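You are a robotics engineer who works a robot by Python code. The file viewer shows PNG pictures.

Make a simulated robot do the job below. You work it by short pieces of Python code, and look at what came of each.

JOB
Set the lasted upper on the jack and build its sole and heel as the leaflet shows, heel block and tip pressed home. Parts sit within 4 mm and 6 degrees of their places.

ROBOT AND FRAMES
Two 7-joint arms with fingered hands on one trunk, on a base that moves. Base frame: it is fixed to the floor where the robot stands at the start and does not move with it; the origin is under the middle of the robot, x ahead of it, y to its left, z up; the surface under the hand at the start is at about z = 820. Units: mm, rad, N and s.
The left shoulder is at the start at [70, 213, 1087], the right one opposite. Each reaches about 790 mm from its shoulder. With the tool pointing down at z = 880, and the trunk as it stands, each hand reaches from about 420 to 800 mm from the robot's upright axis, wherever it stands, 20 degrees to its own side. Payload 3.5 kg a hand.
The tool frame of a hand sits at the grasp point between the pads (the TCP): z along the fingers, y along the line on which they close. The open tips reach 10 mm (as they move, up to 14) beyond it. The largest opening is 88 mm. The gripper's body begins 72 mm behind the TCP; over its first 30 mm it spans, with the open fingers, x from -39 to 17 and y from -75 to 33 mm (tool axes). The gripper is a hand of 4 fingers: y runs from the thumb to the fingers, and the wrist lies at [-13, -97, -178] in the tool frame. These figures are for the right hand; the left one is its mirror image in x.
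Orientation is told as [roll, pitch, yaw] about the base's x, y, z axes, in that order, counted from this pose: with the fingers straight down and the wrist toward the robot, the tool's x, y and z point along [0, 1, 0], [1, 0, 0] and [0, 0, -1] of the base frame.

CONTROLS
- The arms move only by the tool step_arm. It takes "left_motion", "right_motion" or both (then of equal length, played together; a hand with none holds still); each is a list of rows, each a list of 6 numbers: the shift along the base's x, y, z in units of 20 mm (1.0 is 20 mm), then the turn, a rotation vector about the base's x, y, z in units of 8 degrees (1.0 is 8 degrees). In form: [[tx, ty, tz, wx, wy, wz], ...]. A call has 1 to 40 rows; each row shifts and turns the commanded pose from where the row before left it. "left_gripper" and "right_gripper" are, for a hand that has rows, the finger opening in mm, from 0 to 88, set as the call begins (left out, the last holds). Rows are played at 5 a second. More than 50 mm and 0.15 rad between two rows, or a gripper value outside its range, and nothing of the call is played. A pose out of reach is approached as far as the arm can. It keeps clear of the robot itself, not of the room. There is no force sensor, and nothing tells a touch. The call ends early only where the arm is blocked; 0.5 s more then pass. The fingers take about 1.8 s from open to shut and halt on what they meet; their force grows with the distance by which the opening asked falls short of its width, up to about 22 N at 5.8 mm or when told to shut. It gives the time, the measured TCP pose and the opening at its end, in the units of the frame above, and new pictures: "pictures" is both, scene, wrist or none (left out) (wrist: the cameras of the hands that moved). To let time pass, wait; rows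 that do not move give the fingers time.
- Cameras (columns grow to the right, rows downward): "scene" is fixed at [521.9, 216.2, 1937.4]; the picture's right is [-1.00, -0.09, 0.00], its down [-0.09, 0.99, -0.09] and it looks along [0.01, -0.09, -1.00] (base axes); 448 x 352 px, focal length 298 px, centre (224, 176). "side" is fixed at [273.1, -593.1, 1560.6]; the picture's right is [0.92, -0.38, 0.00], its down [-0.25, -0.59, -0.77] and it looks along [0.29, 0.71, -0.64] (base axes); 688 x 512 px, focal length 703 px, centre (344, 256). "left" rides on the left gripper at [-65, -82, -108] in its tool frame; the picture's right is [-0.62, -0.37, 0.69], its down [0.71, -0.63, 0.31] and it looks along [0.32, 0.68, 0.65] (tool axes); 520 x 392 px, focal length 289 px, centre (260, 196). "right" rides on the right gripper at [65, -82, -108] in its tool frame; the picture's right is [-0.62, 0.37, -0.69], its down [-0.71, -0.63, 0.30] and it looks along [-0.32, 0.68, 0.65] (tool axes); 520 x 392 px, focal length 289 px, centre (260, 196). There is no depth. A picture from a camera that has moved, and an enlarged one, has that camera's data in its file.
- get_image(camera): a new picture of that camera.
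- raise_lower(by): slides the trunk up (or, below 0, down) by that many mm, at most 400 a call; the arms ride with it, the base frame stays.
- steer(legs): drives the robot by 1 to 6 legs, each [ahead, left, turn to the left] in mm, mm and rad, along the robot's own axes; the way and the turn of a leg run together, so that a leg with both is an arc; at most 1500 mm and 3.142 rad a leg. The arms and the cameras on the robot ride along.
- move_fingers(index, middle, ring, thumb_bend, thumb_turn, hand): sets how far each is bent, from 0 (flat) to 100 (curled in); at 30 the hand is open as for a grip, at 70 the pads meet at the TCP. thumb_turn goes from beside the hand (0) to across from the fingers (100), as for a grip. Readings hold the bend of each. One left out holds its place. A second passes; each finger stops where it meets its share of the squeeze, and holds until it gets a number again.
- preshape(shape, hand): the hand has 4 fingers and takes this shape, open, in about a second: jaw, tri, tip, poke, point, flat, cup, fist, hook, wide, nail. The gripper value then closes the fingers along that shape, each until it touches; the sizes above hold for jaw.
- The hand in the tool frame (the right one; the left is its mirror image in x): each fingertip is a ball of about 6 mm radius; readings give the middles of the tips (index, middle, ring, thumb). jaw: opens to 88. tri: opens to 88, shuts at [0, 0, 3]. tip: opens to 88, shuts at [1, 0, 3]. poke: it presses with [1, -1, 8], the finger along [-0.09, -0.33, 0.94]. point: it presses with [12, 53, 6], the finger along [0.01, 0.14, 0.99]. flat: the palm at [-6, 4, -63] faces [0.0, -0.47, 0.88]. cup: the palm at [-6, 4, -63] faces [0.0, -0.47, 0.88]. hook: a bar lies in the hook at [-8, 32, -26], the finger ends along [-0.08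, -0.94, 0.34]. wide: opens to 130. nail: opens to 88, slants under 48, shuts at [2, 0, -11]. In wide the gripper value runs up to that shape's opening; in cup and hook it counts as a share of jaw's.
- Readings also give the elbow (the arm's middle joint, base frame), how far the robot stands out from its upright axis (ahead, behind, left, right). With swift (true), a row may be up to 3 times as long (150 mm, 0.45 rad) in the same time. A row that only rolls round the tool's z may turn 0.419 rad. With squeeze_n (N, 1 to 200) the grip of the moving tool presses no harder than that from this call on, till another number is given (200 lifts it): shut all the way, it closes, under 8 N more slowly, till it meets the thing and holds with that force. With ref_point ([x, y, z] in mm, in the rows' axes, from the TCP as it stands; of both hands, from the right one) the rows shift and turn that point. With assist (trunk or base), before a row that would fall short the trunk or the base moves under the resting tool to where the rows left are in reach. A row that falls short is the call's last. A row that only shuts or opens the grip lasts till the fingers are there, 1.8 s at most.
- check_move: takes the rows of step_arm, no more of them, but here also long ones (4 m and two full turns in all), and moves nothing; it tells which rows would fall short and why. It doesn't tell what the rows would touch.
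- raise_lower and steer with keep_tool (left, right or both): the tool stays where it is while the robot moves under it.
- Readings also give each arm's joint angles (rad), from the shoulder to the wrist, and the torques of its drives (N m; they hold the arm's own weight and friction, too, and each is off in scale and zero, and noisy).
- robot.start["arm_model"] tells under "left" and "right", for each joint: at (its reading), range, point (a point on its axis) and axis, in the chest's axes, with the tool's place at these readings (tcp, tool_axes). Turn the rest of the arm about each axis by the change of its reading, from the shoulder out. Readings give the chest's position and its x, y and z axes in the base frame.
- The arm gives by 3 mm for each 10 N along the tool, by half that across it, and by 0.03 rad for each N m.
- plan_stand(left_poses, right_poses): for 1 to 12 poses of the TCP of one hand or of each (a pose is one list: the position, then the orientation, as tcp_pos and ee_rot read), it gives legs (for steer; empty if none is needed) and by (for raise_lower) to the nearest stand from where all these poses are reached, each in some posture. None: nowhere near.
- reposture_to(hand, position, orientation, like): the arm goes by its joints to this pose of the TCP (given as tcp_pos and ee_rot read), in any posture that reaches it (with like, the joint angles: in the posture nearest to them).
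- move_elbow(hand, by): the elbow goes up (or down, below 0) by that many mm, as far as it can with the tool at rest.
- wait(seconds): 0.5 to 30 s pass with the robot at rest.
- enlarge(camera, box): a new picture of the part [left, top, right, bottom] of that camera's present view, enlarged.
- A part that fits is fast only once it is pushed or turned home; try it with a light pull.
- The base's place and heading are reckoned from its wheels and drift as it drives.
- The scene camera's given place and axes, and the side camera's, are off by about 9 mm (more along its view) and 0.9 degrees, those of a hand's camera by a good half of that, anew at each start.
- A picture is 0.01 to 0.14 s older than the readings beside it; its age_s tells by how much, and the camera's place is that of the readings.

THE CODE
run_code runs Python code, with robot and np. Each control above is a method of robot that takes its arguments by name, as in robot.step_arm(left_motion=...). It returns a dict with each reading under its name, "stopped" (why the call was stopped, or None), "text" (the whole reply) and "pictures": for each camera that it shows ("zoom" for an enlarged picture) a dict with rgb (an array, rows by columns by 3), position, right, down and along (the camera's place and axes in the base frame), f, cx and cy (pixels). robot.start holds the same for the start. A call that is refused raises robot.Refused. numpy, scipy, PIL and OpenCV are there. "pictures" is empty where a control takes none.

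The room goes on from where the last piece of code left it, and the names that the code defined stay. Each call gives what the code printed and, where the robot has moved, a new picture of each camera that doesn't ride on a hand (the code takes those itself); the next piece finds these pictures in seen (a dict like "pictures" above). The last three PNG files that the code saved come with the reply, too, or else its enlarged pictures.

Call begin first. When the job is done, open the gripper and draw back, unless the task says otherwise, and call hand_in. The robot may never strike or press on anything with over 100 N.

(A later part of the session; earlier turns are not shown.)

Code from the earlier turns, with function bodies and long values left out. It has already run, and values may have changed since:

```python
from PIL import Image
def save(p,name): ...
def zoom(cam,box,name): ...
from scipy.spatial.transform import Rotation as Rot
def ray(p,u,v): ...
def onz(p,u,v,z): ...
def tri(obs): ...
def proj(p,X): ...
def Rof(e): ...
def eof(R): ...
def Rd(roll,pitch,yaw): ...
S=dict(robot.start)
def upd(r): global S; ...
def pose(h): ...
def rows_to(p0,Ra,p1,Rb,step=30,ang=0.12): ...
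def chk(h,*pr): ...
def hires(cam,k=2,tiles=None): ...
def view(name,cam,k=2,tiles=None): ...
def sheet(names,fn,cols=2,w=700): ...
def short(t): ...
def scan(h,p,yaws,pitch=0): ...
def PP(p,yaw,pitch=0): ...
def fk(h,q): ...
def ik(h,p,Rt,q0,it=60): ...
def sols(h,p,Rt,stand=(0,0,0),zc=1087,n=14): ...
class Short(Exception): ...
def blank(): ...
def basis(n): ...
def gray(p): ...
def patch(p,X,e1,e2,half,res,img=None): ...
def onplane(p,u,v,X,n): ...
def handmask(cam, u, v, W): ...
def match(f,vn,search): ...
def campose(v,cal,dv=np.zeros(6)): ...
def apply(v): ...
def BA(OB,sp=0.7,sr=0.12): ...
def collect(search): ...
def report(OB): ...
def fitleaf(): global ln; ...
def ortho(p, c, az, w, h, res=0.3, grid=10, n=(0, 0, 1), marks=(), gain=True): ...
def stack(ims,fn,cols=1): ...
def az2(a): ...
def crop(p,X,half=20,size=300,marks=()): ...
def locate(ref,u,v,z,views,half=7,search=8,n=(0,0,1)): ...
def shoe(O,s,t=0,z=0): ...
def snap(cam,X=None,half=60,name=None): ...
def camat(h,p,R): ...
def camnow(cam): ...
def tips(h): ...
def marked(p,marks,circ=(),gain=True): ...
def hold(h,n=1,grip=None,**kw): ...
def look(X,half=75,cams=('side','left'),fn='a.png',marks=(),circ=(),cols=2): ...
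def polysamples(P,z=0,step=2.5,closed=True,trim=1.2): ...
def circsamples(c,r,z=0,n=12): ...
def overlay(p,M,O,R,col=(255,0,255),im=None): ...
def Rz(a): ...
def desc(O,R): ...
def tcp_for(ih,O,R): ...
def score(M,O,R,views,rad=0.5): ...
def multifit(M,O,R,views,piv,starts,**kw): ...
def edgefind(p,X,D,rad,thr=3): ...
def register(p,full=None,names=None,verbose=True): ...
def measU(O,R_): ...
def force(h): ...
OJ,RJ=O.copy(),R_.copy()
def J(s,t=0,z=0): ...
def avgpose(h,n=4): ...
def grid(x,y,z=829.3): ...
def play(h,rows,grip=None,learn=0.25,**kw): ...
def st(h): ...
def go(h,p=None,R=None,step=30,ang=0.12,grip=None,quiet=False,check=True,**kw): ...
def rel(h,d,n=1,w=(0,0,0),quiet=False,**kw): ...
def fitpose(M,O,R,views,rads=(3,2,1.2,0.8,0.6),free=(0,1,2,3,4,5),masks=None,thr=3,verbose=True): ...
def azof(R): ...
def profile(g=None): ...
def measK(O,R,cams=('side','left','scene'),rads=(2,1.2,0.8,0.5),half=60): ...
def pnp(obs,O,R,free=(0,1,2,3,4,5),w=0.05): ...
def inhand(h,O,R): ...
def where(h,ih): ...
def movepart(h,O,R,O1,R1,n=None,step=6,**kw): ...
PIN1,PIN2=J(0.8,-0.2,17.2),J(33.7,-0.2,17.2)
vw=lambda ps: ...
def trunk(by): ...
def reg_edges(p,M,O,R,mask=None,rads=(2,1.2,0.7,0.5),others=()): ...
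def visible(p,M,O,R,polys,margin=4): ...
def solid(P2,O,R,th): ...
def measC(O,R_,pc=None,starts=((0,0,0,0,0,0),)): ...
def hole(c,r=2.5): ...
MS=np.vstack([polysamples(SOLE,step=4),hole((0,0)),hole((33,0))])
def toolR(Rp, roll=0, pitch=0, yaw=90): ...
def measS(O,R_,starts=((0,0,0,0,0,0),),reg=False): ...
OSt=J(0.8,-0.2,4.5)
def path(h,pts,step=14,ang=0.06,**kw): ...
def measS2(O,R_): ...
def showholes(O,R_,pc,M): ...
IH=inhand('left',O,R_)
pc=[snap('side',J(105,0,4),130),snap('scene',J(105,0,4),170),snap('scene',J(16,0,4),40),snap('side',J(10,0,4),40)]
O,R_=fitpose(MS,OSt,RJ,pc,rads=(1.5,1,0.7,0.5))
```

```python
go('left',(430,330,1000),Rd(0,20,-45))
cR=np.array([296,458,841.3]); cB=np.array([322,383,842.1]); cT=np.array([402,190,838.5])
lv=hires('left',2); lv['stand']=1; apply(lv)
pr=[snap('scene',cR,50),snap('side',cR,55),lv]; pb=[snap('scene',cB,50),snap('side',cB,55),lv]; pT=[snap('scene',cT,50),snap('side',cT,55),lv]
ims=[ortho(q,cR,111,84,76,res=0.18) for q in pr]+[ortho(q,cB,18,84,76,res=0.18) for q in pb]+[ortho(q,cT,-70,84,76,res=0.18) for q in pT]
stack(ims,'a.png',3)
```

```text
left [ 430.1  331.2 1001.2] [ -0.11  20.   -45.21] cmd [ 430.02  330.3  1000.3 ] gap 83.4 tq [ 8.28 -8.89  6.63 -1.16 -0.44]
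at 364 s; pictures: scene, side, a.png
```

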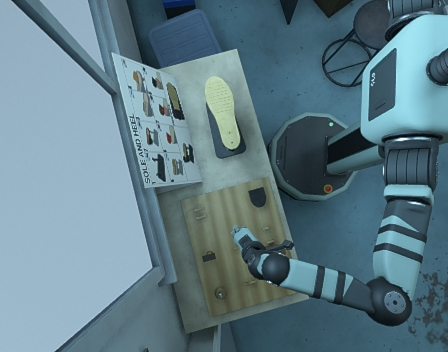

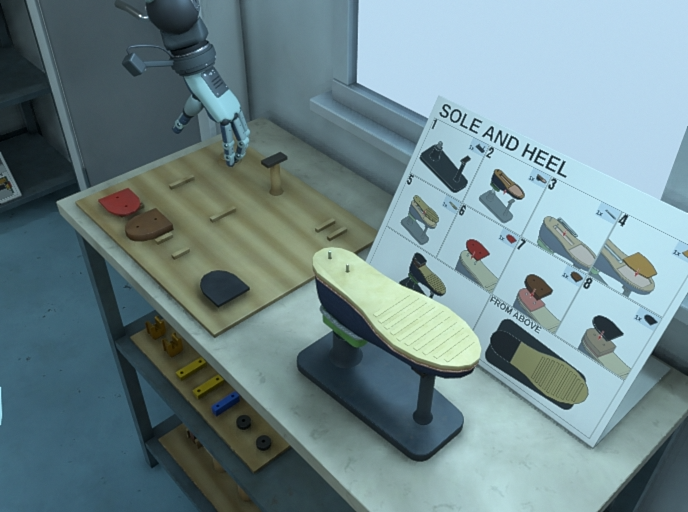

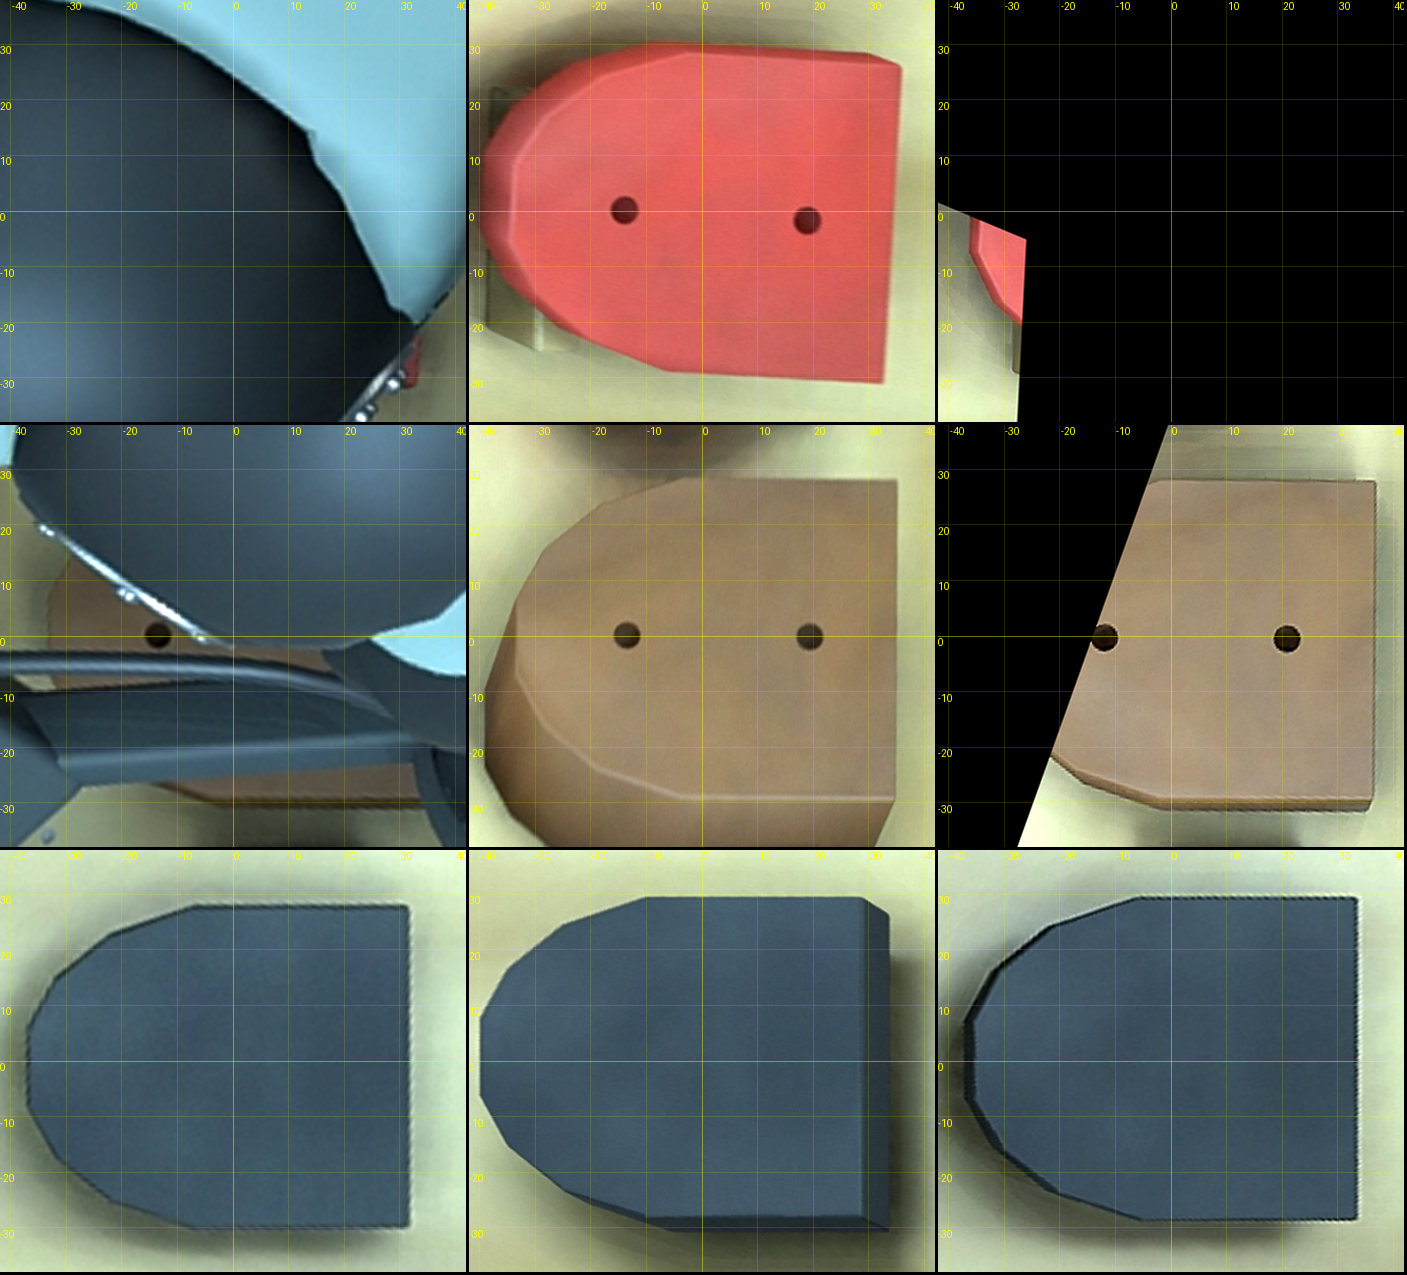

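```python
HEEL=np.array([(-19.8,-6.7),(-15,-15.8),(-4.7,-24),(10.3,-28.8),(48.6,-28.8),(48.6,28.8),(10.3,28.8),(-4.7,24),(-15,15.8),(-19.8,6.7)])
MH0=polysamples(HEEL,step=2.5,trim=1.0); MH=np.vstack([MH0,hole((0,0)),hole((33,0))])
go('left',(450,250,1040),Rd(0,0,-45))
pr=[snap('scene',cR,50),snap('side',cR,55)]; pb=[snap('scene',cB,50),snap('side',cB,55)]
OR,RR=fitpose(MH,cR+az2(111)*-14,Rz(107.7),pr,rads=(1.5,1,0.7,0.5)); print('red',desc(OR,RR))
OB_,RB=fitpose(MH,cB+az2(18)*-13.7,Rz(17.8),pb,rads=(1.5,1,0.7,0.5)); print('block',desc(OB_,RB))
OT,RT=fitpose(MH0,cT+az2(-70)*-17.5+[0,0,2.4]+az2(20)*-1,Rz(-70),pT[:2],rads=(1.5,1,0.7,0.5)); print('tip',desc(OT,RT))
RR=Rz(azof(RR)); pg=OR+RR@[20,0,1.5]; yr=azof(RR)+90-360
seq=[((380,420,980),Rd(0,0,-60)),((330,450,950),Rd(0,0,-120)),(pg+[0,0,60],Rd(0,0,yr)),(pg,Rd(0,0,yr)),(pg+[0,0,60],Rd(0,0,yr)),((330,450,950),Rd(0,0,-120)),((400,400,1000),Rd(0,0,-60)),((480,200,1040),Rd(0,0,0)),(J(21,0,40),Rd(0,0,19.7)),(J(21,0,12),Rd(0,0,19.7))]
print(short(chk('left',*seq)['text']))
stack([overlay(q,MH,OR,RR) for q in pr],'a.png',2)
```

```text
left [ 452.4  250.7 1040.9] [ -0.29   0.06 -45.21] cmd [ 450.6   250.17 1040.22] gap 83.4 tq [ 7.13 -8.5   6.77 -0.8  -0.85]
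fit n [103, 128] of 128 med 0.09 inl 0.87 dx [-0.25  0.11 -0.11 -0.24 -0.01  0.12]
red O [300.8  445.05 841.27] roll,pitch,az [  0.06   0.23 107.82]
fit n [36, 126] of 128 med 0.08 inl 0.82 dx [ 0.03 -2.02  1.52 -0.62 -0.33 -0.46]
block O [308.95 376.89 843.58] roll,pitch,az [-0.69 -0.13 17.34]
fit n [88, 88] of 88 med 0.14 inl 0.75 dx [ 0.65 -0.41  0.54  0.01  0.86  0.  ]
tip O [395.72 205.69 841.54] roll,pitch,az [ -0.8   0.3 -70. ]
ok
at 365 s; pictures: scene, side, a.png
```

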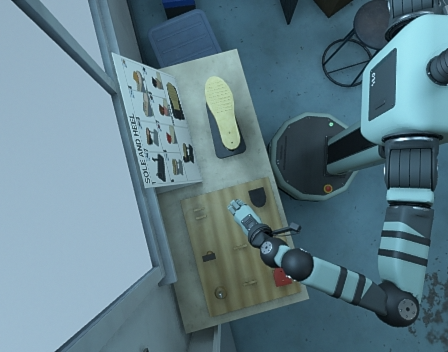

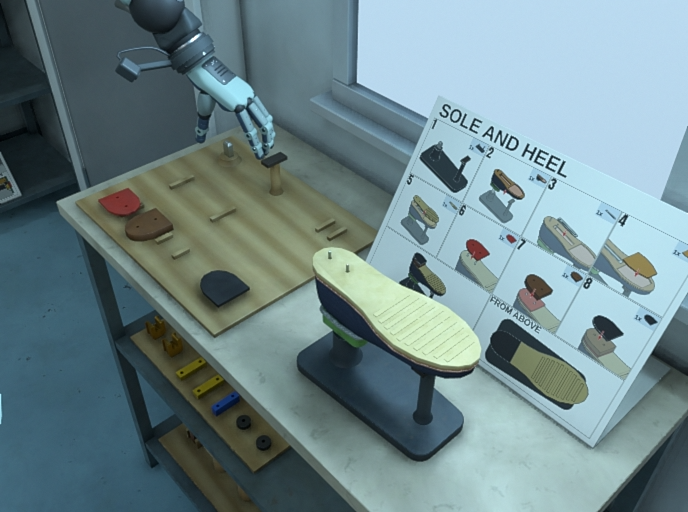

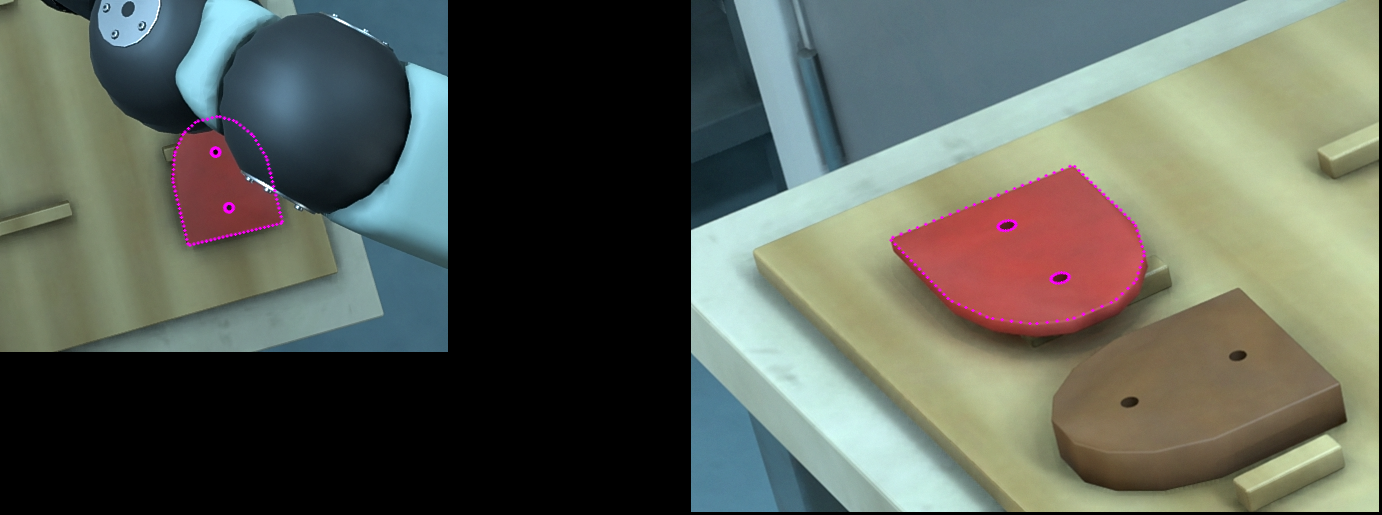

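```python
upd(robot.preshape(shape='tri',hand='left'))
Rg=Rd(0,-0.7,yr); pg=OR+RR@[21,0,0]; pg[2]=842.2
path('left',[((380,420,990),Rd(0,0,-60)),((330,450,950),Rd(0,0,-120)),(pg+[0,0,60],Rg)],step=30,ang=0.12,grip=76)
print(S['left_joint angles'],S['left_elbow'])
go('left',pg+[0,0,25],Rg,step=12); go('left',pg+[0,0,10],Rg,step=8); go('left',pg,Rg,step=5)
T=tips('left')
ps=look(pg,55,cams=('side','left'),circ=T[[0,1,3]])
```

```text
left [295.3 464.5 902.1] [   0.     -0.86 -161.98] cmd [294.61 464.91 902.18] gap 75.3 tq [11.   -1.78 -3.64 -2.23 -0.06]
[1.726, 0.564, -0.913, 1.173, -0.984, -1.047, -3.033] [330.0, 293.3, 1262.2]
left [293.3 465.4 867.1] [   0.     -0.86 -161.92] cmd [294.11 465.13 867.18] gap 75.3 tq [11.31 -0.29 -3.41 -1.75 -0.05]
left [293.8 465.1 851.9] [   0.     -0.86 -161.92] cmd [294.23 465.06 852.12] gap 75.3 tq [11.53  0.69 -3.37 -1.57 -0.14]
left [293.5 465.2 842.4] [   0.11   -0.46 -162.43] cmd [294.16 465.08 842.25] gap 75.3 tq [10.54  0.65 -3.3  -1.48 -0.22]
at 375 s; pictures: scene, side, a.png
```

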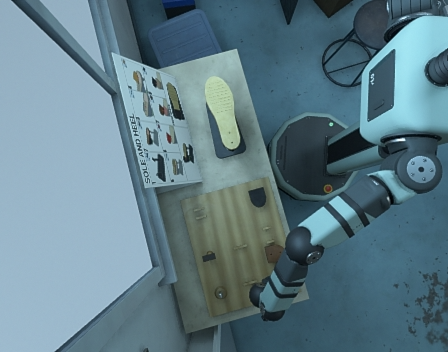

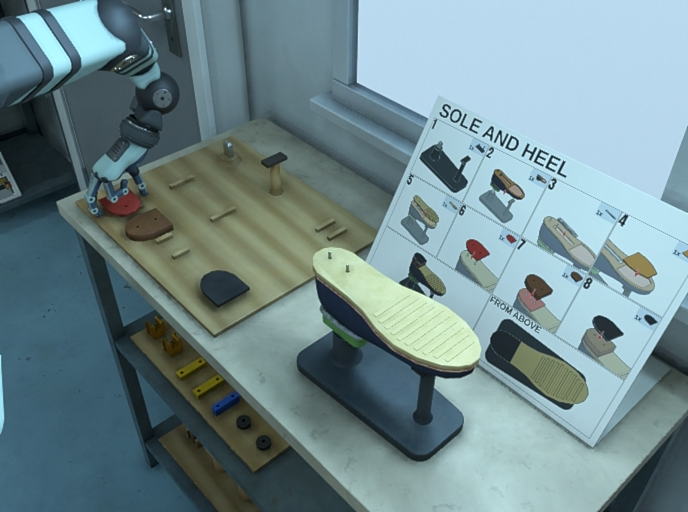

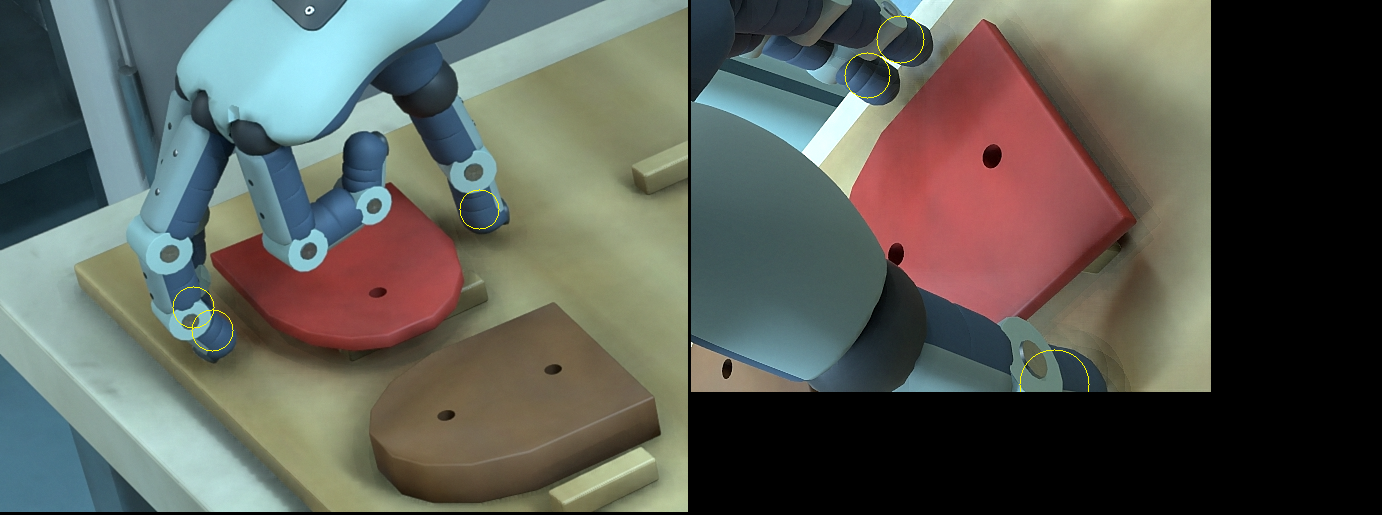

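```python
print(S['left_fingertips'])
rel('left',(0,0,1.1),2,learn=0)
hold('left',3,64); hold('left',5,0,squeeze_n=8); st('left'); print(S['left_fingertips'])
rel('left',(0,0,16),5); print(S['left_fingertips'])
pc=[snap('side',OR+RR@[15,0,16],55),snap('left',OR+RR@[15,0,16],60)]
O,R_=multifit(MH,OR+[0,0,16],RR,pc,np.array([20,0,0.]),[(0,b,0,0,a,0) for a in(-3,0,3) for b in(-2,0,2)],rads=(2,1.2,0.7,0.5)); print(desc(O,R_))
stack([overlay(q,MH,O,R_) for q in pc],'a.png',2)
```

```text
[[-7.2, 42.4, 2.7], [6.4, 43.0, 2.7], [21.0, -6.4, -47.5], [-0.4, -44.2, 3.1]]
left [294.5 465.3 844.2] [   0.11   -0.46 -162.43] cmd [294.16 465.08 843.35] gap 75.3 tq [11.17  0.56 -3.2  -1.55 -0.23]
left [294.6 465.2 844.1] [   0.11   -0.46 -162.55] cmd [294.16 465.08 843.35] gap 55.2 tq [10.85  0.88 -3.13 -1.77 -0.17]
[[-7.1, 32.7, 4.1], [7.7, 32.3, 3.4], [21.0, -4.2, -53.4], [0.3, -33.7, 3.1]]
left [292.4 466.1 860.4] [   0.11   -0.46 -162.55] cmd [293.72 465.34 859.61] gap 53.2 tq [11.38  0.52 -3.49 -1.45 -0.25]
[[-7.1, 32.7, 4.1], [7.7, 32.3, 3.4], [21.4, -4.5, -55.5], [-0.1, -34.0, 2.5]]
score 176 of 256
fit n [88, 82] of 128 med 0.15 inl 0.75 dx [-0.1  -0.11  0.07 -0.17  0.04 -0.44]
O [301.37 445.32 856.96] roll,pitch,az [ -0.31   1.87 107.3 ]
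at 380 s; pictures: scene, side, a.png
```

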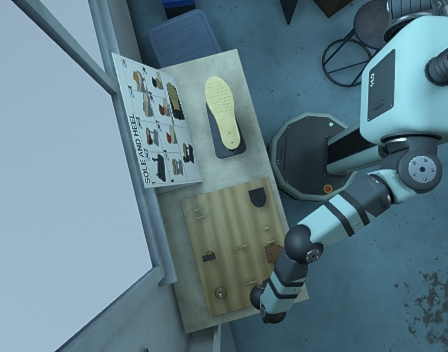

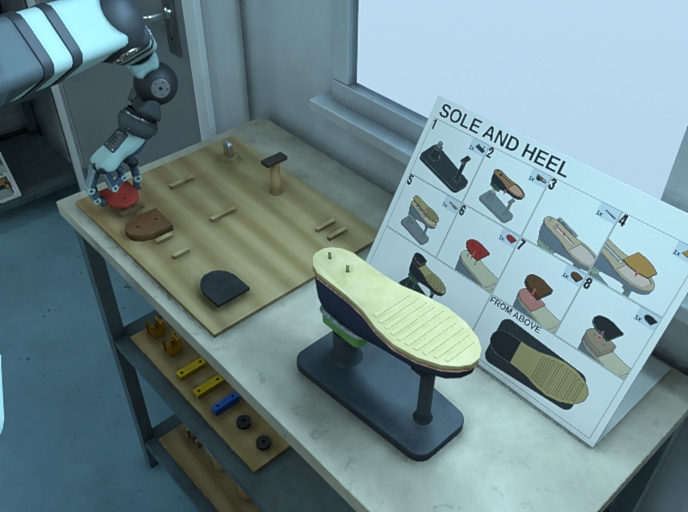

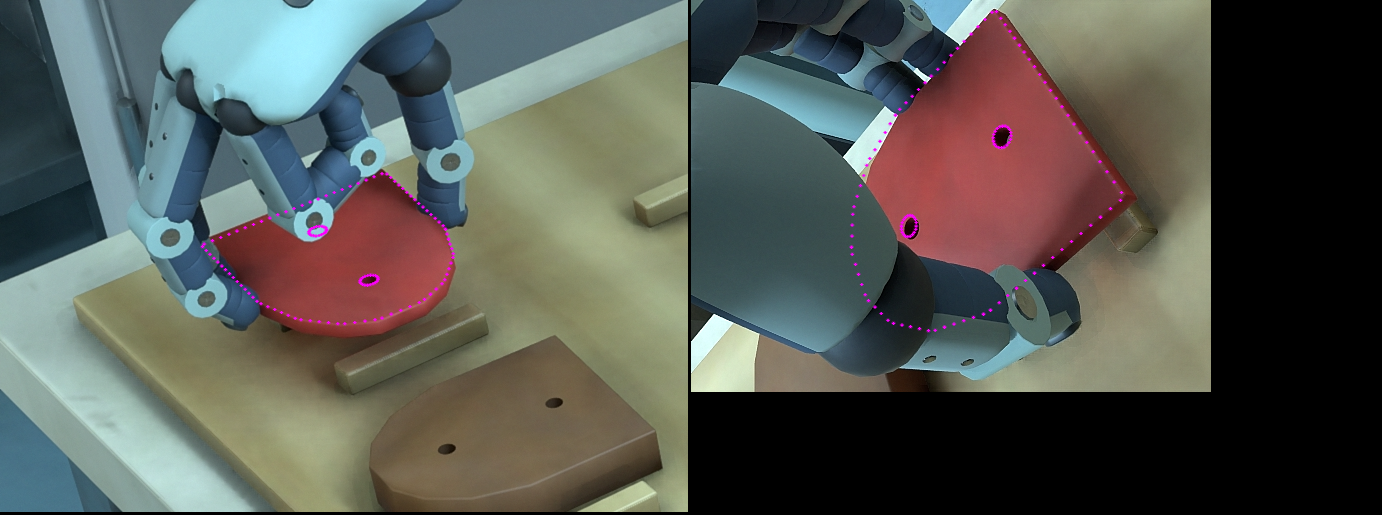

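```python
IH=inhand('left',O,R_)
ZS=6.2  # top of the outsole over the welt
ORt=J(0.85,-0.2,ZS+5.8)
pt,Rt=tcp_for(IH,ORt+[0,0,28],RJ)
path('left',[(pg+[0,0,70],Rg),((330,450,960),Rd(0,0,-120)),((400,400,1000),Rd(0,0,-60))],step=16,ang=0.08)
path('left',[((480,200,1045),Rd(0,0,0)),(pt+[0,0,25],Rt),(pt,Rt)],step=16,ang=0.08); print(S['left_fingertips'])
def measH(M,O,R_,Ot,starts=((0,0,0,0,0,0),),scene=False,rads=(2,1.2,0.7,0.5)):
    c=O+R_@[15,0,0]
    pc=[snap('side',c,55),snap('left',c,62)]+([snap('scene',c,55)] if scene else [])
    register(pc[1],full=snap('left'))
    O,R_=multifit(M,O,R_,pc,np.array([20,0,0.]),starts,rads=rads)
    print(desc(O,R_),'h1',RJ.T@(O-Ot),'h2',RJ.T@(O+R_@[33,0,0]-Ot)-[33,0,0])
    up=lambda P:np.r_[P[:2],O[2]]
    stack([overlay(q,M,O,R_,col=(0,255,0),im=marked(q,[up(PIN1),up(PIN2),PIN1,PIN2])) for q in pc],'a.png',3)
    return O,R_,pc
GRID=[(a,b,0,0,0,0) for a in(-1.5,0,1.5) for b in(-2,0,2)]
O,R_,pc=measH(MH,*where('left',IH),ORt,GRID); IH=inhand('left',O,R_)
```

```text
left [400.8 400.8 999.8] [ -0.23   0.06 -59.99] cmd [400.2  400.2  999.95] gap 53.9 tq [  7.48 -10.31   2.33  -3.59  -0.62]
left [ 520.7    9.9 1024.9] [-1.55 -0.86 20.34] cmd [ 521.1     8.71 1025.37] gap 51.8 tq [12.04  3.73  0.48 -2.84  0.45]
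[[-7.7, 31.6, 3.7], [7.1, 32.6, 4.1], [21.4, -4.5, -55.5], [0.9, -33.9, 1.6]]
register 33 [ 0.3   0.79 -0.92  0.2   0.09  0.01] med 0.15531870184097996
score 201 of 256
fit n [105, 98] of 128 med 0.08 inl 0.93 dx [ 0.01 -0.    0.   -0.    0.01 -0.02]
O [ 514.33   30.84 1019.67] roll,pitch,az [ -0.14  -5.7  -70.  ] h1 [-2.27  2.42 25.47] h2 [-2.44  2.59 28.79]
at 394 s; pictures: scene, side
```

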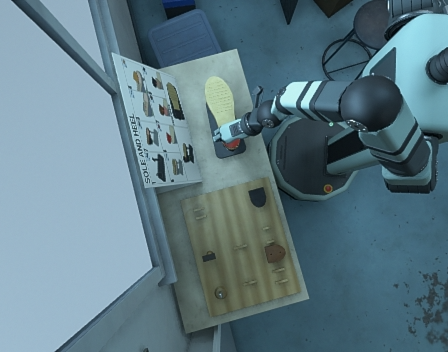

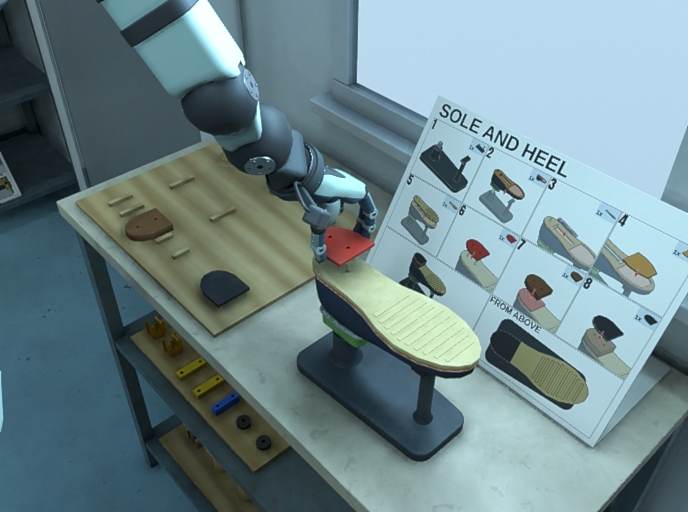

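```python
def measH(M,O,R_,Ot,starts=((0,0,0,0,0,0),),scene=False,rads=(2,1.2,0.7,0.5)):
    c=O+R_@[15,0,0]
    pc=[snap('side',c,55),snap('left',c,62)]+([snap('scene',c,55)] if scene else [])
    register(pc[1],full=snap('left'))
    O,R_=multifit(M,O,R_,pc,np.array([20,0,0.]),starts,rads=rads)
    print(desc(O,R_),'h1',RJ.T@(O-Ot),'h2',RJ.T@(O+R_@[33,0,0]-Ot)-[33,0,0])
    up=lambda P:np.r_[P[:2],O[2]]
    stack([overlay(q,M,O,R_,col=(0,255,0),im=marked(q,[up(PIN1),up(PIN2),PIN1,PIN2])) for q in pc],'a.png',2)
    return O,R_,pc
movepart('left',O,R_,ORt+[0,0,16],RJ,n=6,learn=0)
O,R_,pc=measH(MH,*where('left',IH),ORt,GRID); IH=inhand('left',O,R_)
```

```text
left [ 519.1    5.3 1013.3] [ 3.84 -0.86 19.77] cmd [ 519.6     5.32 1013.55] gap 52.9 tq [12.39  2.86  1.02 -2.64  0.56]
register 33 [ 1.24  0.77  0.    0.19  0.1  -0.04] med 0.19195225825976786
score 188 of 256
fit n [95, 95] of 128 med 0.11 inl 0.79 dx [ 0.02  0.02 -0.03 -0.03 -0.03 -0.02]
O [ 511.3    24.05 1011.96] roll,pitch,az [  0.06   2.8  -69.29] h1 [ 3.11 -2.73 17.76] h2 [ 3.07 -2.14 16.19]
at 395 s; pictures: scene, side, a.png
```

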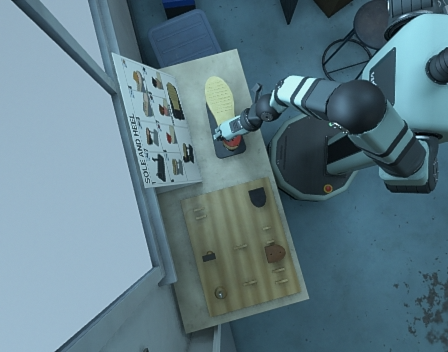

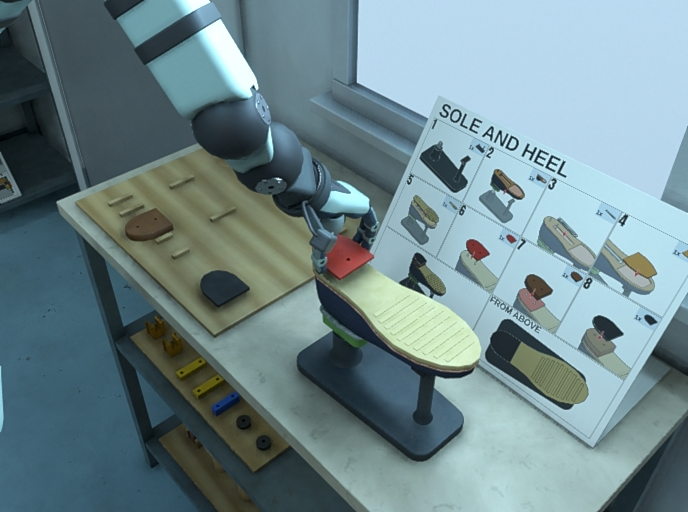

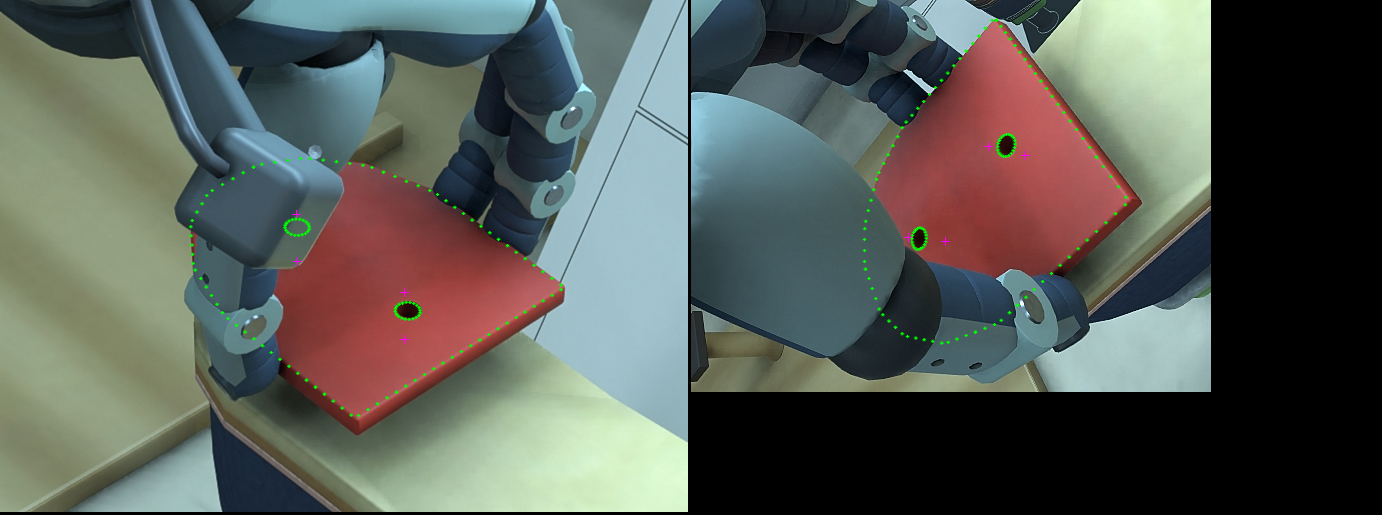

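```python
q=snap('scene',ORt+[0,0,16],40)
c1=crop(q,ORt+[0,0,16]+RJ@[5,0,0],40,600)[1]
O0,R0_=ORt+[0,0,16],RJ
stack([overlay(c1,MH,O,R_,col=(0,255,0),im=overlay(c1,MH,O0,R0_))],'a.png')
```

```text
at 395 s; pictures: a.png
```

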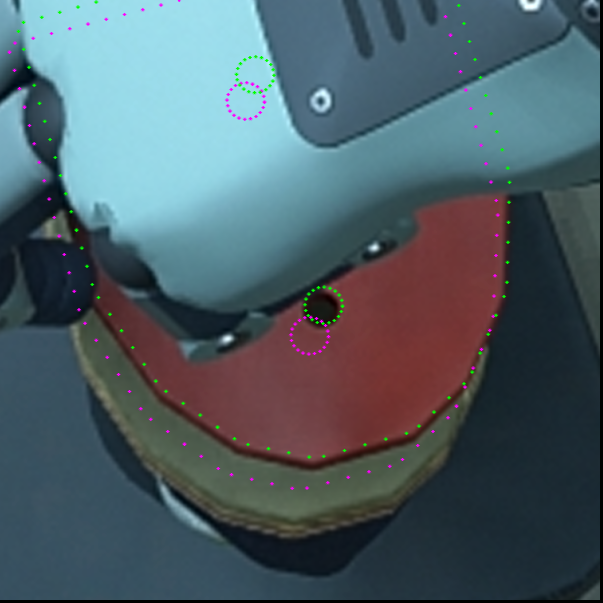

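```python
def measH(M,O,R_,Ot,starts=((0,0,0,0,0,0),),rads=(2,1.2,0.7,0.5),pc=None,smax=6,reg=True):
    c=O+R_@[15,0,0]
    if pc is None:
        pc=[snap('side',c,55),snap('left',c,62),snap('scene',c,45)]
        if reg: register(pc[1],full=snap('left'))
    masks=[None,None,M[:,0]<smax]
    O,R_=multifit(M,O,R_,pc,np.array([20,0,0.]),starts,rads=rads,masks=masks)
    O,R_=fitpose(M,O,R_,pc,rads=(0.6,0.5),masks=masks,verbose=False)
    print(desc(O,R_),'h1',RJ.T@(O-Ot),'h2',RJ.T@(O+R_@[33,0,0]-Ot)-[33,0,0])
    up=lambda P:np.r_[P[:2],O[2]]
    vs=[pc[0],pc[1],crop(pc[2],O+R_@[8,0,0],36,500)[1]]
    ims=[overlay(q,M,O,R_,col=(0,255,0),im=marked(q,[up(PIN1),up(PIN2)])) for q in vs]
    H=max(i.shape[0] for i in ims)
    Image.fromarray(np.hstack([np.pad(i,((0,H-i.shape[0]),(0,3),(0,0))) for i in ims])).save('a.png')
    return O,R_,pc
O,R_,pc=measH(MH,O,R_,ORt,pc=pc+[q]); IH=inhand('left',O,R_)
movepart('left',O,R_,ORt+[0,0,14.5],RJ,n=4,learn=0)
O,R_,pc=measH(MH,*where('left',IH),ORt,GRID); IH=inhand('left',O,R_)
```

```text
score 255 of 384
fit n [93, 95, 73] of 128 med 0.14 inl 0.80 dx [-0.01 -0.01  0.01 -0.03 -0.02 -0.07]
O [ 511.63   24.43 1011.54] roll,pitch,az [  0.29   2.69 -69.51] h1 [ 2.87 -2.29 17.34] h2 [ 2.83 -1.83 15.83]
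left [ 521.6    8.6 1011.9] [ 1.55 -0.63 18.85] cmd [ 520.48    8.81 1011.65] gap 51.8 tq [12.04  3.24  1.31 -2.75  0.48]
register 32 [ 0.34  0.29 -0.31  0.19  0.11 -0.03] med 0.143155044699181
score 267 of 384
fit n [104, 96, 74] of 128 med 0.08 inl 0.82 dx [-0.   -0.01  0.01  0.    0.    0.01]
O [ 513.89   29.22 1010.06] roll,pitch,az [ -0.32   0.81 -71.13] h1 [-0.88  1.46 15.86] h2 [-0.89  0.99 15.44]
at 396 s; pictures: scene, side, a.png
```

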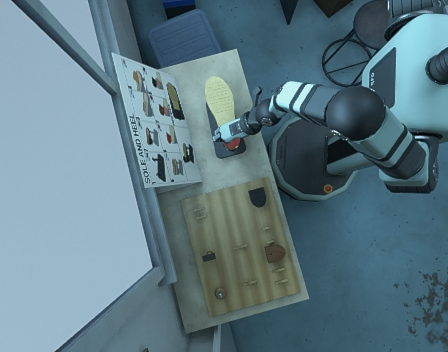

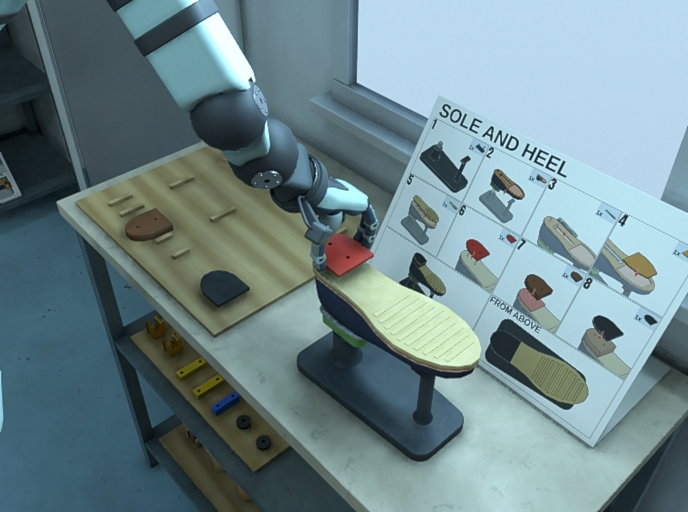

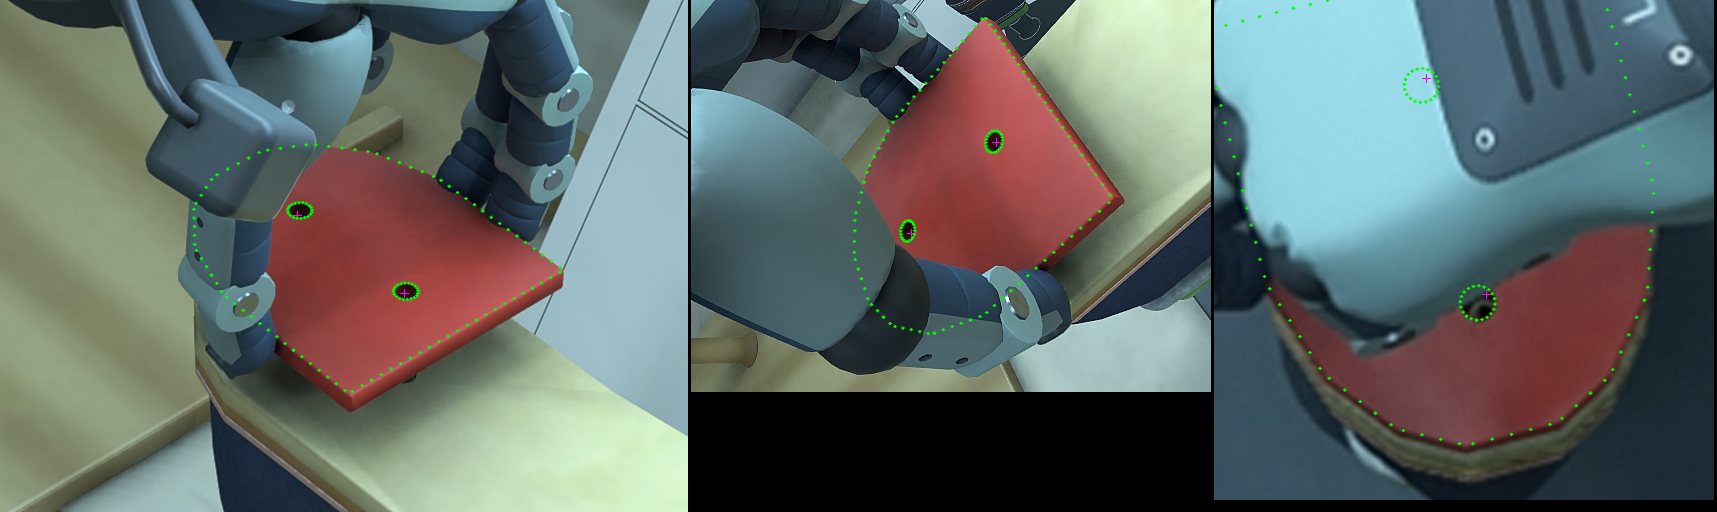

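```python
def servoH(M,O,R_,Ot,dz,tol=0.45,n=4,gain=0.8,**kw):
    global IH
    for i in range(n):
        e1=RJ.T@(O-Ot); e2=RJ.T@(O+R_@[33,0,0]-Ot)-[33,0,0]
        if max(np.linalg.norm(e1[:2]),np.linalg.norm(e2[:2]))<tol and abs(e1[2]-e2[2])<0.9: break
        O1=O+gain*(Ot+[0,0,dz]-O); R1=Rot.from_rotvec(gain*Rot.from_matrix(RJ@R_.T).as_rotvec()).as_matrix()@R_
        movepart('left',O,R_,O1,R1,n=3,learn=0)
        O,R_,pc=measH(M,*where('left',IH),Ot,[(0,0,0,0,0,0),(1,1,0,0,0,0),(-1,-1,0,0,0,0),(1,-1,0,0,0,0),(-1,1,0,0,0,0)],**kw); IH=inhand('left',O,R_)
    return O,R_
O,R_=servoH(MH,O,R_,ORt,14)
```

```text
left [ 521.6    8.1 1009.3] [ 0.69 -0.57 19.77] cmd [ 519.83    7.85 1010.38] gap 51.8 tq [12.51  2.58  1.63 -2.71  0.61]
register 33 [-0.2  -0.26  0.26  0.07  0.04 -0.04] med 0.1715048875213977
score 260 of 384
fit n [96, 97, 70] of 128 med 0.08 inl 0.87 dx [-0.03 -0.04  0.05 -0.04 -0.02 -0.03]
O [ 513.22   28.47 1006.95] roll,pitch,az [ -0.22  -0.15 -70.3 ] h1 [-0.41  0.57 12.75] h2 [-0.41  0.57 12.88]
left [ 521.2    9.1 1009.5] [ 0.74 -1.09 19.82] cmd [ 519.5     7.39 1011.3 ] gap 51.8 tq [12.5   2.47  1.53 -2.54  0.63]
register 33 [ 1.26  0.51 -0.4   0.09  0.1  -0.05] med 0.19653553989873007
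score 254 of 384
fit n [101, 95, 66] of 128 med 0.08 inl 0.85 dx [-0.04 -0.05  0.06 -0.05 -0.02 -0.05]
O [ 513.32   28.   1007.69] roll,pitch,az [  0.11  -0.25 -70.37] h1 [ 0.07  0.51 13.49] h2 [ 0.07  0.48 13.68]
left [ 518.8    9.2 1009.2] [ 1.2  -1.2  19.71] cmd [ 519.11    7.31 1011.62] gap 51.8 tq [12.08  3.06  1.52 -3.18  0.56]
register 33 [ 0.65  0.99 -0.61  0.09  0.03  0.01] med 0.16382408561224002
score 256 of 384
fit n [100, 97, 70] of 128 med 0.07 inl 0.85 dx [-0.01 -0.01  0.01 -0.   -0.01 -0.02]
O [ 512.14   28.65 1008.96] roll,pitch,az [  0.32   0.43 -70.25] h1 [-0.94 -0.38 14.76] h2 [-0.94 -0.35 14.55]
left [ 520.     7.6 1009.9] [ 0.86 -0.4  19.77] cmd [ 519.64    6.73 1011.13] gap 51.8 tq [11.7   2.56  1.41 -3.06  0.57]
register 33 [ 0.99  0.48  0.15  0.15  0.03 -0.05] med 0.1213632890963996
score 261 of 384
fit n [101, 95, 73] of 128 med 0.16 inl 0.83 dx [-0.01 -0.    0.03  0.02  0.02  0.02]
O [ 512.07   27.85 1007.63] roll,pitch,az [ -0.24  -0.18 -70.38] h1 [-0.2  -0.72 13.43] h2 [-0.2  -0.76 13.57]
at 400 s; pictures: scene, side, a.png
```

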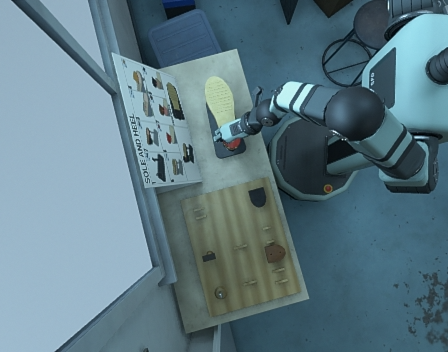

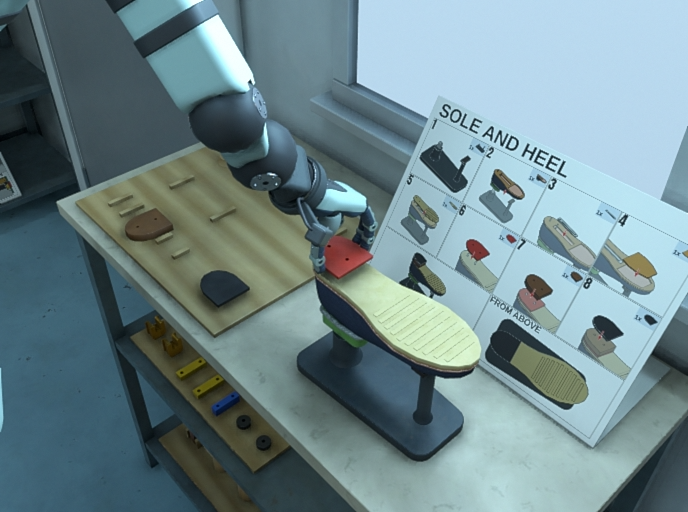

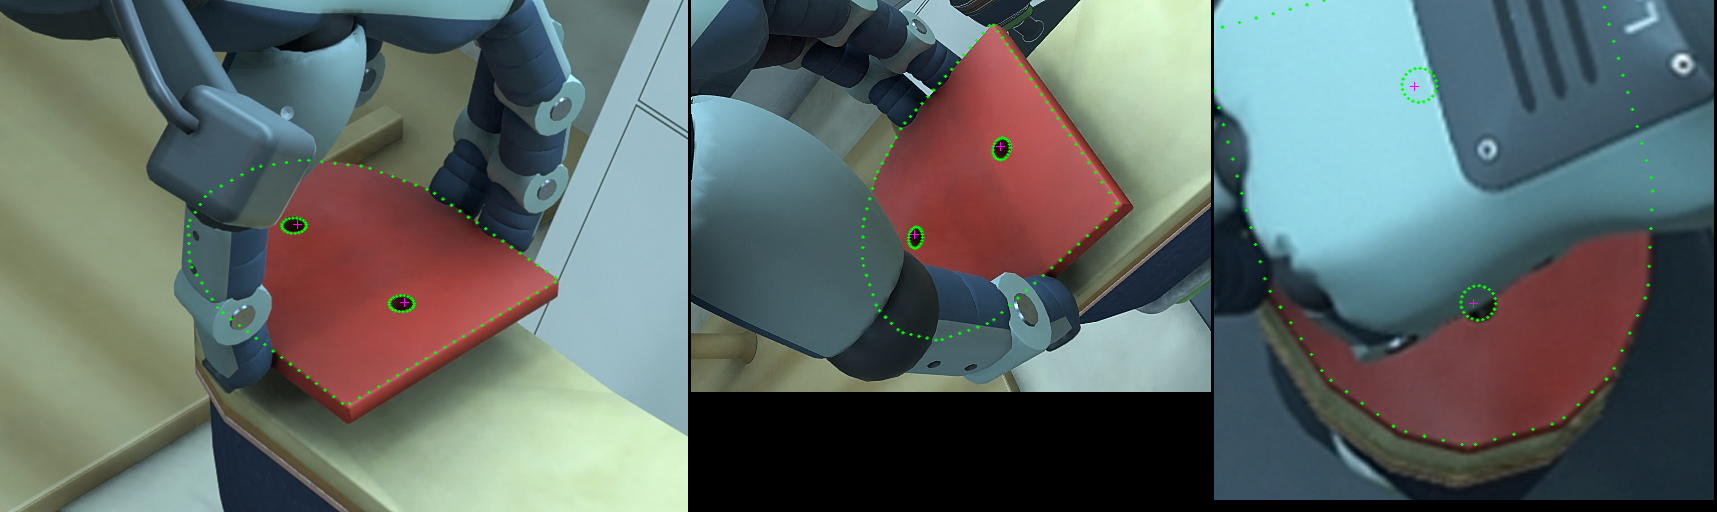

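```python
rel('left',RJ@[0.2,0.5,-9],7,learn=0)
O,R_,pc=measH(MH,*where('left',IH),ORt,GRID); IH=inhand('left',O,R_)
```

```text
left [ 521.2    7.  1000.7] [ 0.86 -0.52 19.77] cmd [ 520.17    6.72 1002.12] gap 51.8 tq [11.89  2.46  1.37 -2.94  0.47]
register 32 [-0.29  0.02  1.51  0.1   0.   -0.01] med 0.20384254455062106
score 263 of 384
fit n [101, 95, 72] of 128 med 0.15 inl 0.81 dx [ 0.03  0.03 -0.02  0.08 -0.    0.06]
O [513.09  27.27 999.58] roll,pitch,az [ -0.36  -0.02 -70.63] h1 [0.69 0.05 5.38] h2 [ 0.69 -0.14  5.43]
at 402 s; pictures: scene, side, a.png
```

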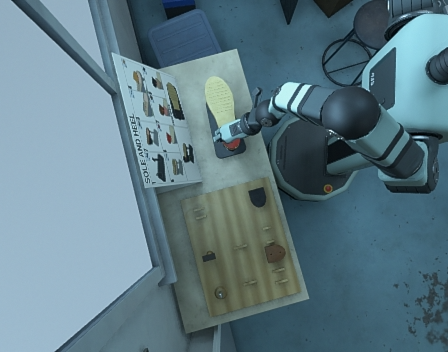

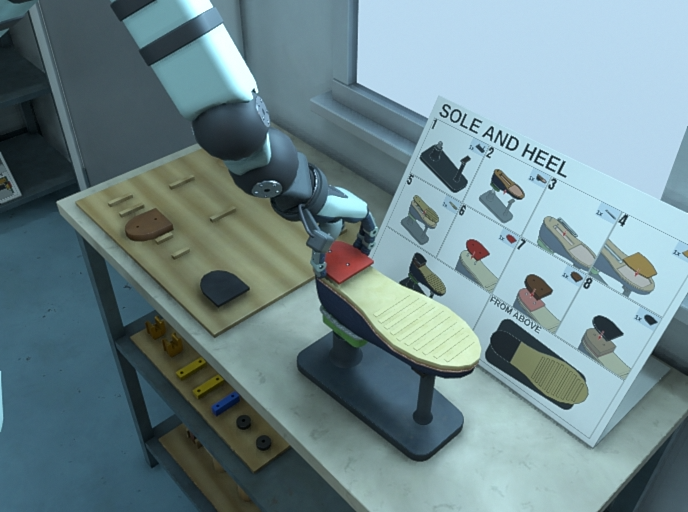

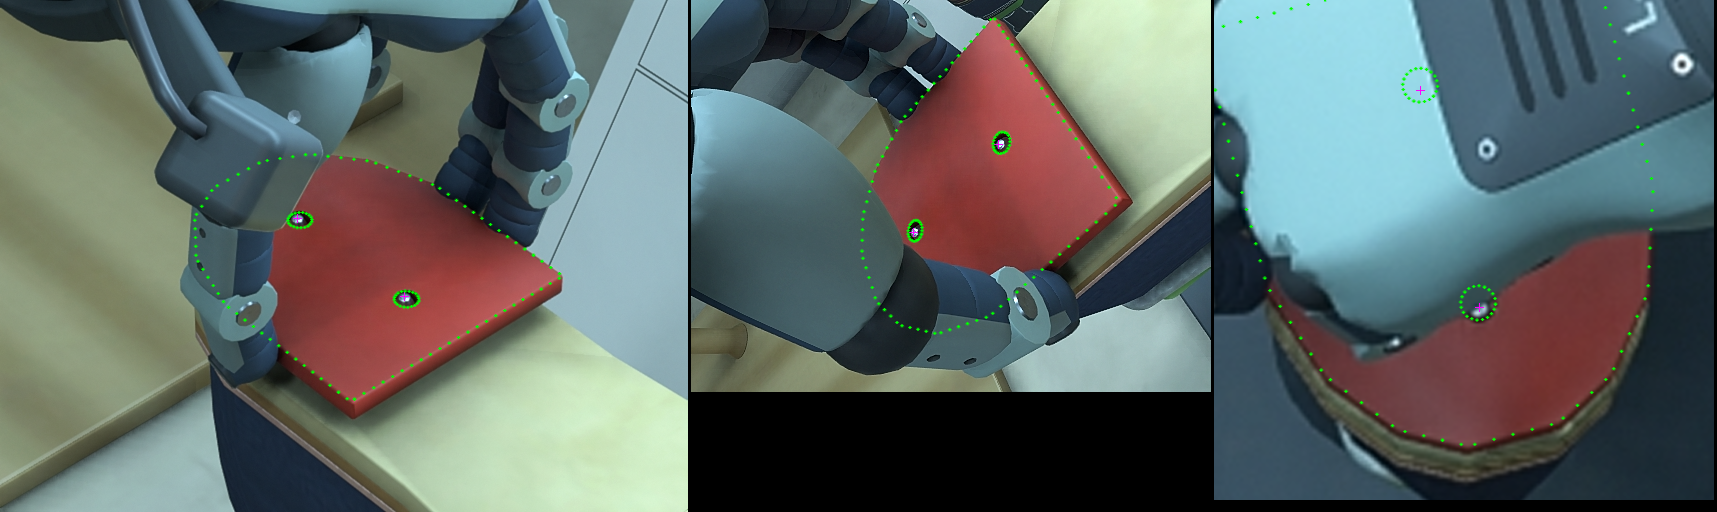

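```python
rel('left',RJ@[-0.4,0,-5.0],4,learn=0)
hold('left',2,62); hold('left',3,76); st('left')
rel('left',(0,0,55),5)
go('left',(480,170,1060),Rd(0,0,-10))
pc=[snap('side',ORt+RJ@[15,0,0],55),snap('scene',ORt+RJ@[15,0,0],45)]
O,R_=fitpose(MH,ORt,RJ,pc,rads=(1.5,1,0.7,0.5)); print(desc(O,R_),'h1',RJ.T@(O-OJ))
ORf,RRf=O.copy(),R_.copy()
pb=[snap('scene',cB,60),snap('side',cB,55)]
OB_,RB=fitpose(MH,cB+az2(18)*-13.7,Rz(17.8),pb,rads=(1.5,1,0.7,0.5)); print('block',desc(OB_,RB))
stack([marked(pc[0],[PIN1,PIN2]),ortho(pb[0],cB,18,130,120,res=0.235)],'a.png',2)
```

```text
left [520.9   7.7 995.9] [ 0.86 -0.4  19.77] cmd [520.03   7.11 997.13] gap 51.6 tq [12.68  3.14  1.57 -2.43  0.61]
left [520.8   7.6 996.3] [ 0.86 -0.4  19.77] cmd [520.03   7.11 997.13] gap 74.2 tq [12.24  2.88  1.44 -2.64  0.51]
left [ 520.4    5.5 1052.2] [ 0.92 -0.57 19.71] cmd [ 520.12    6.7  1052.14] gap 74.2 tq [11.21  3.31  1.35 -3.56  0.45]
left [ 483.4  168.3 1059.9] [ -0.06  -0.11 -10.08] cmd [ 480.85  169.57 1059.97] gap 74.2 tq [ 8.84 -4.66  3.46 -2.96 -0.6 ]
fit n [124, 125] of 128 med 0.08 inl 0.81 dx [ 0.3   0.14 -0.53 -0.3   0.38 -0.38]
O [513.22  28.1  993.62] roll,pitch,az [ -0.47  -0.08 -70.69] h1 [ 0.82  0.26 11.42]
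fit n [128, 125] of 128 med 0.10 inl 0.79 dx [ 0.3  -0.18  0.18 -0.53  0.01 -0.15]
block O [309.26 378.63 842.34] roll,pitch,az [-0.5   0.17 17.65]
at 409 s; pictures: scene, side, a.png
```

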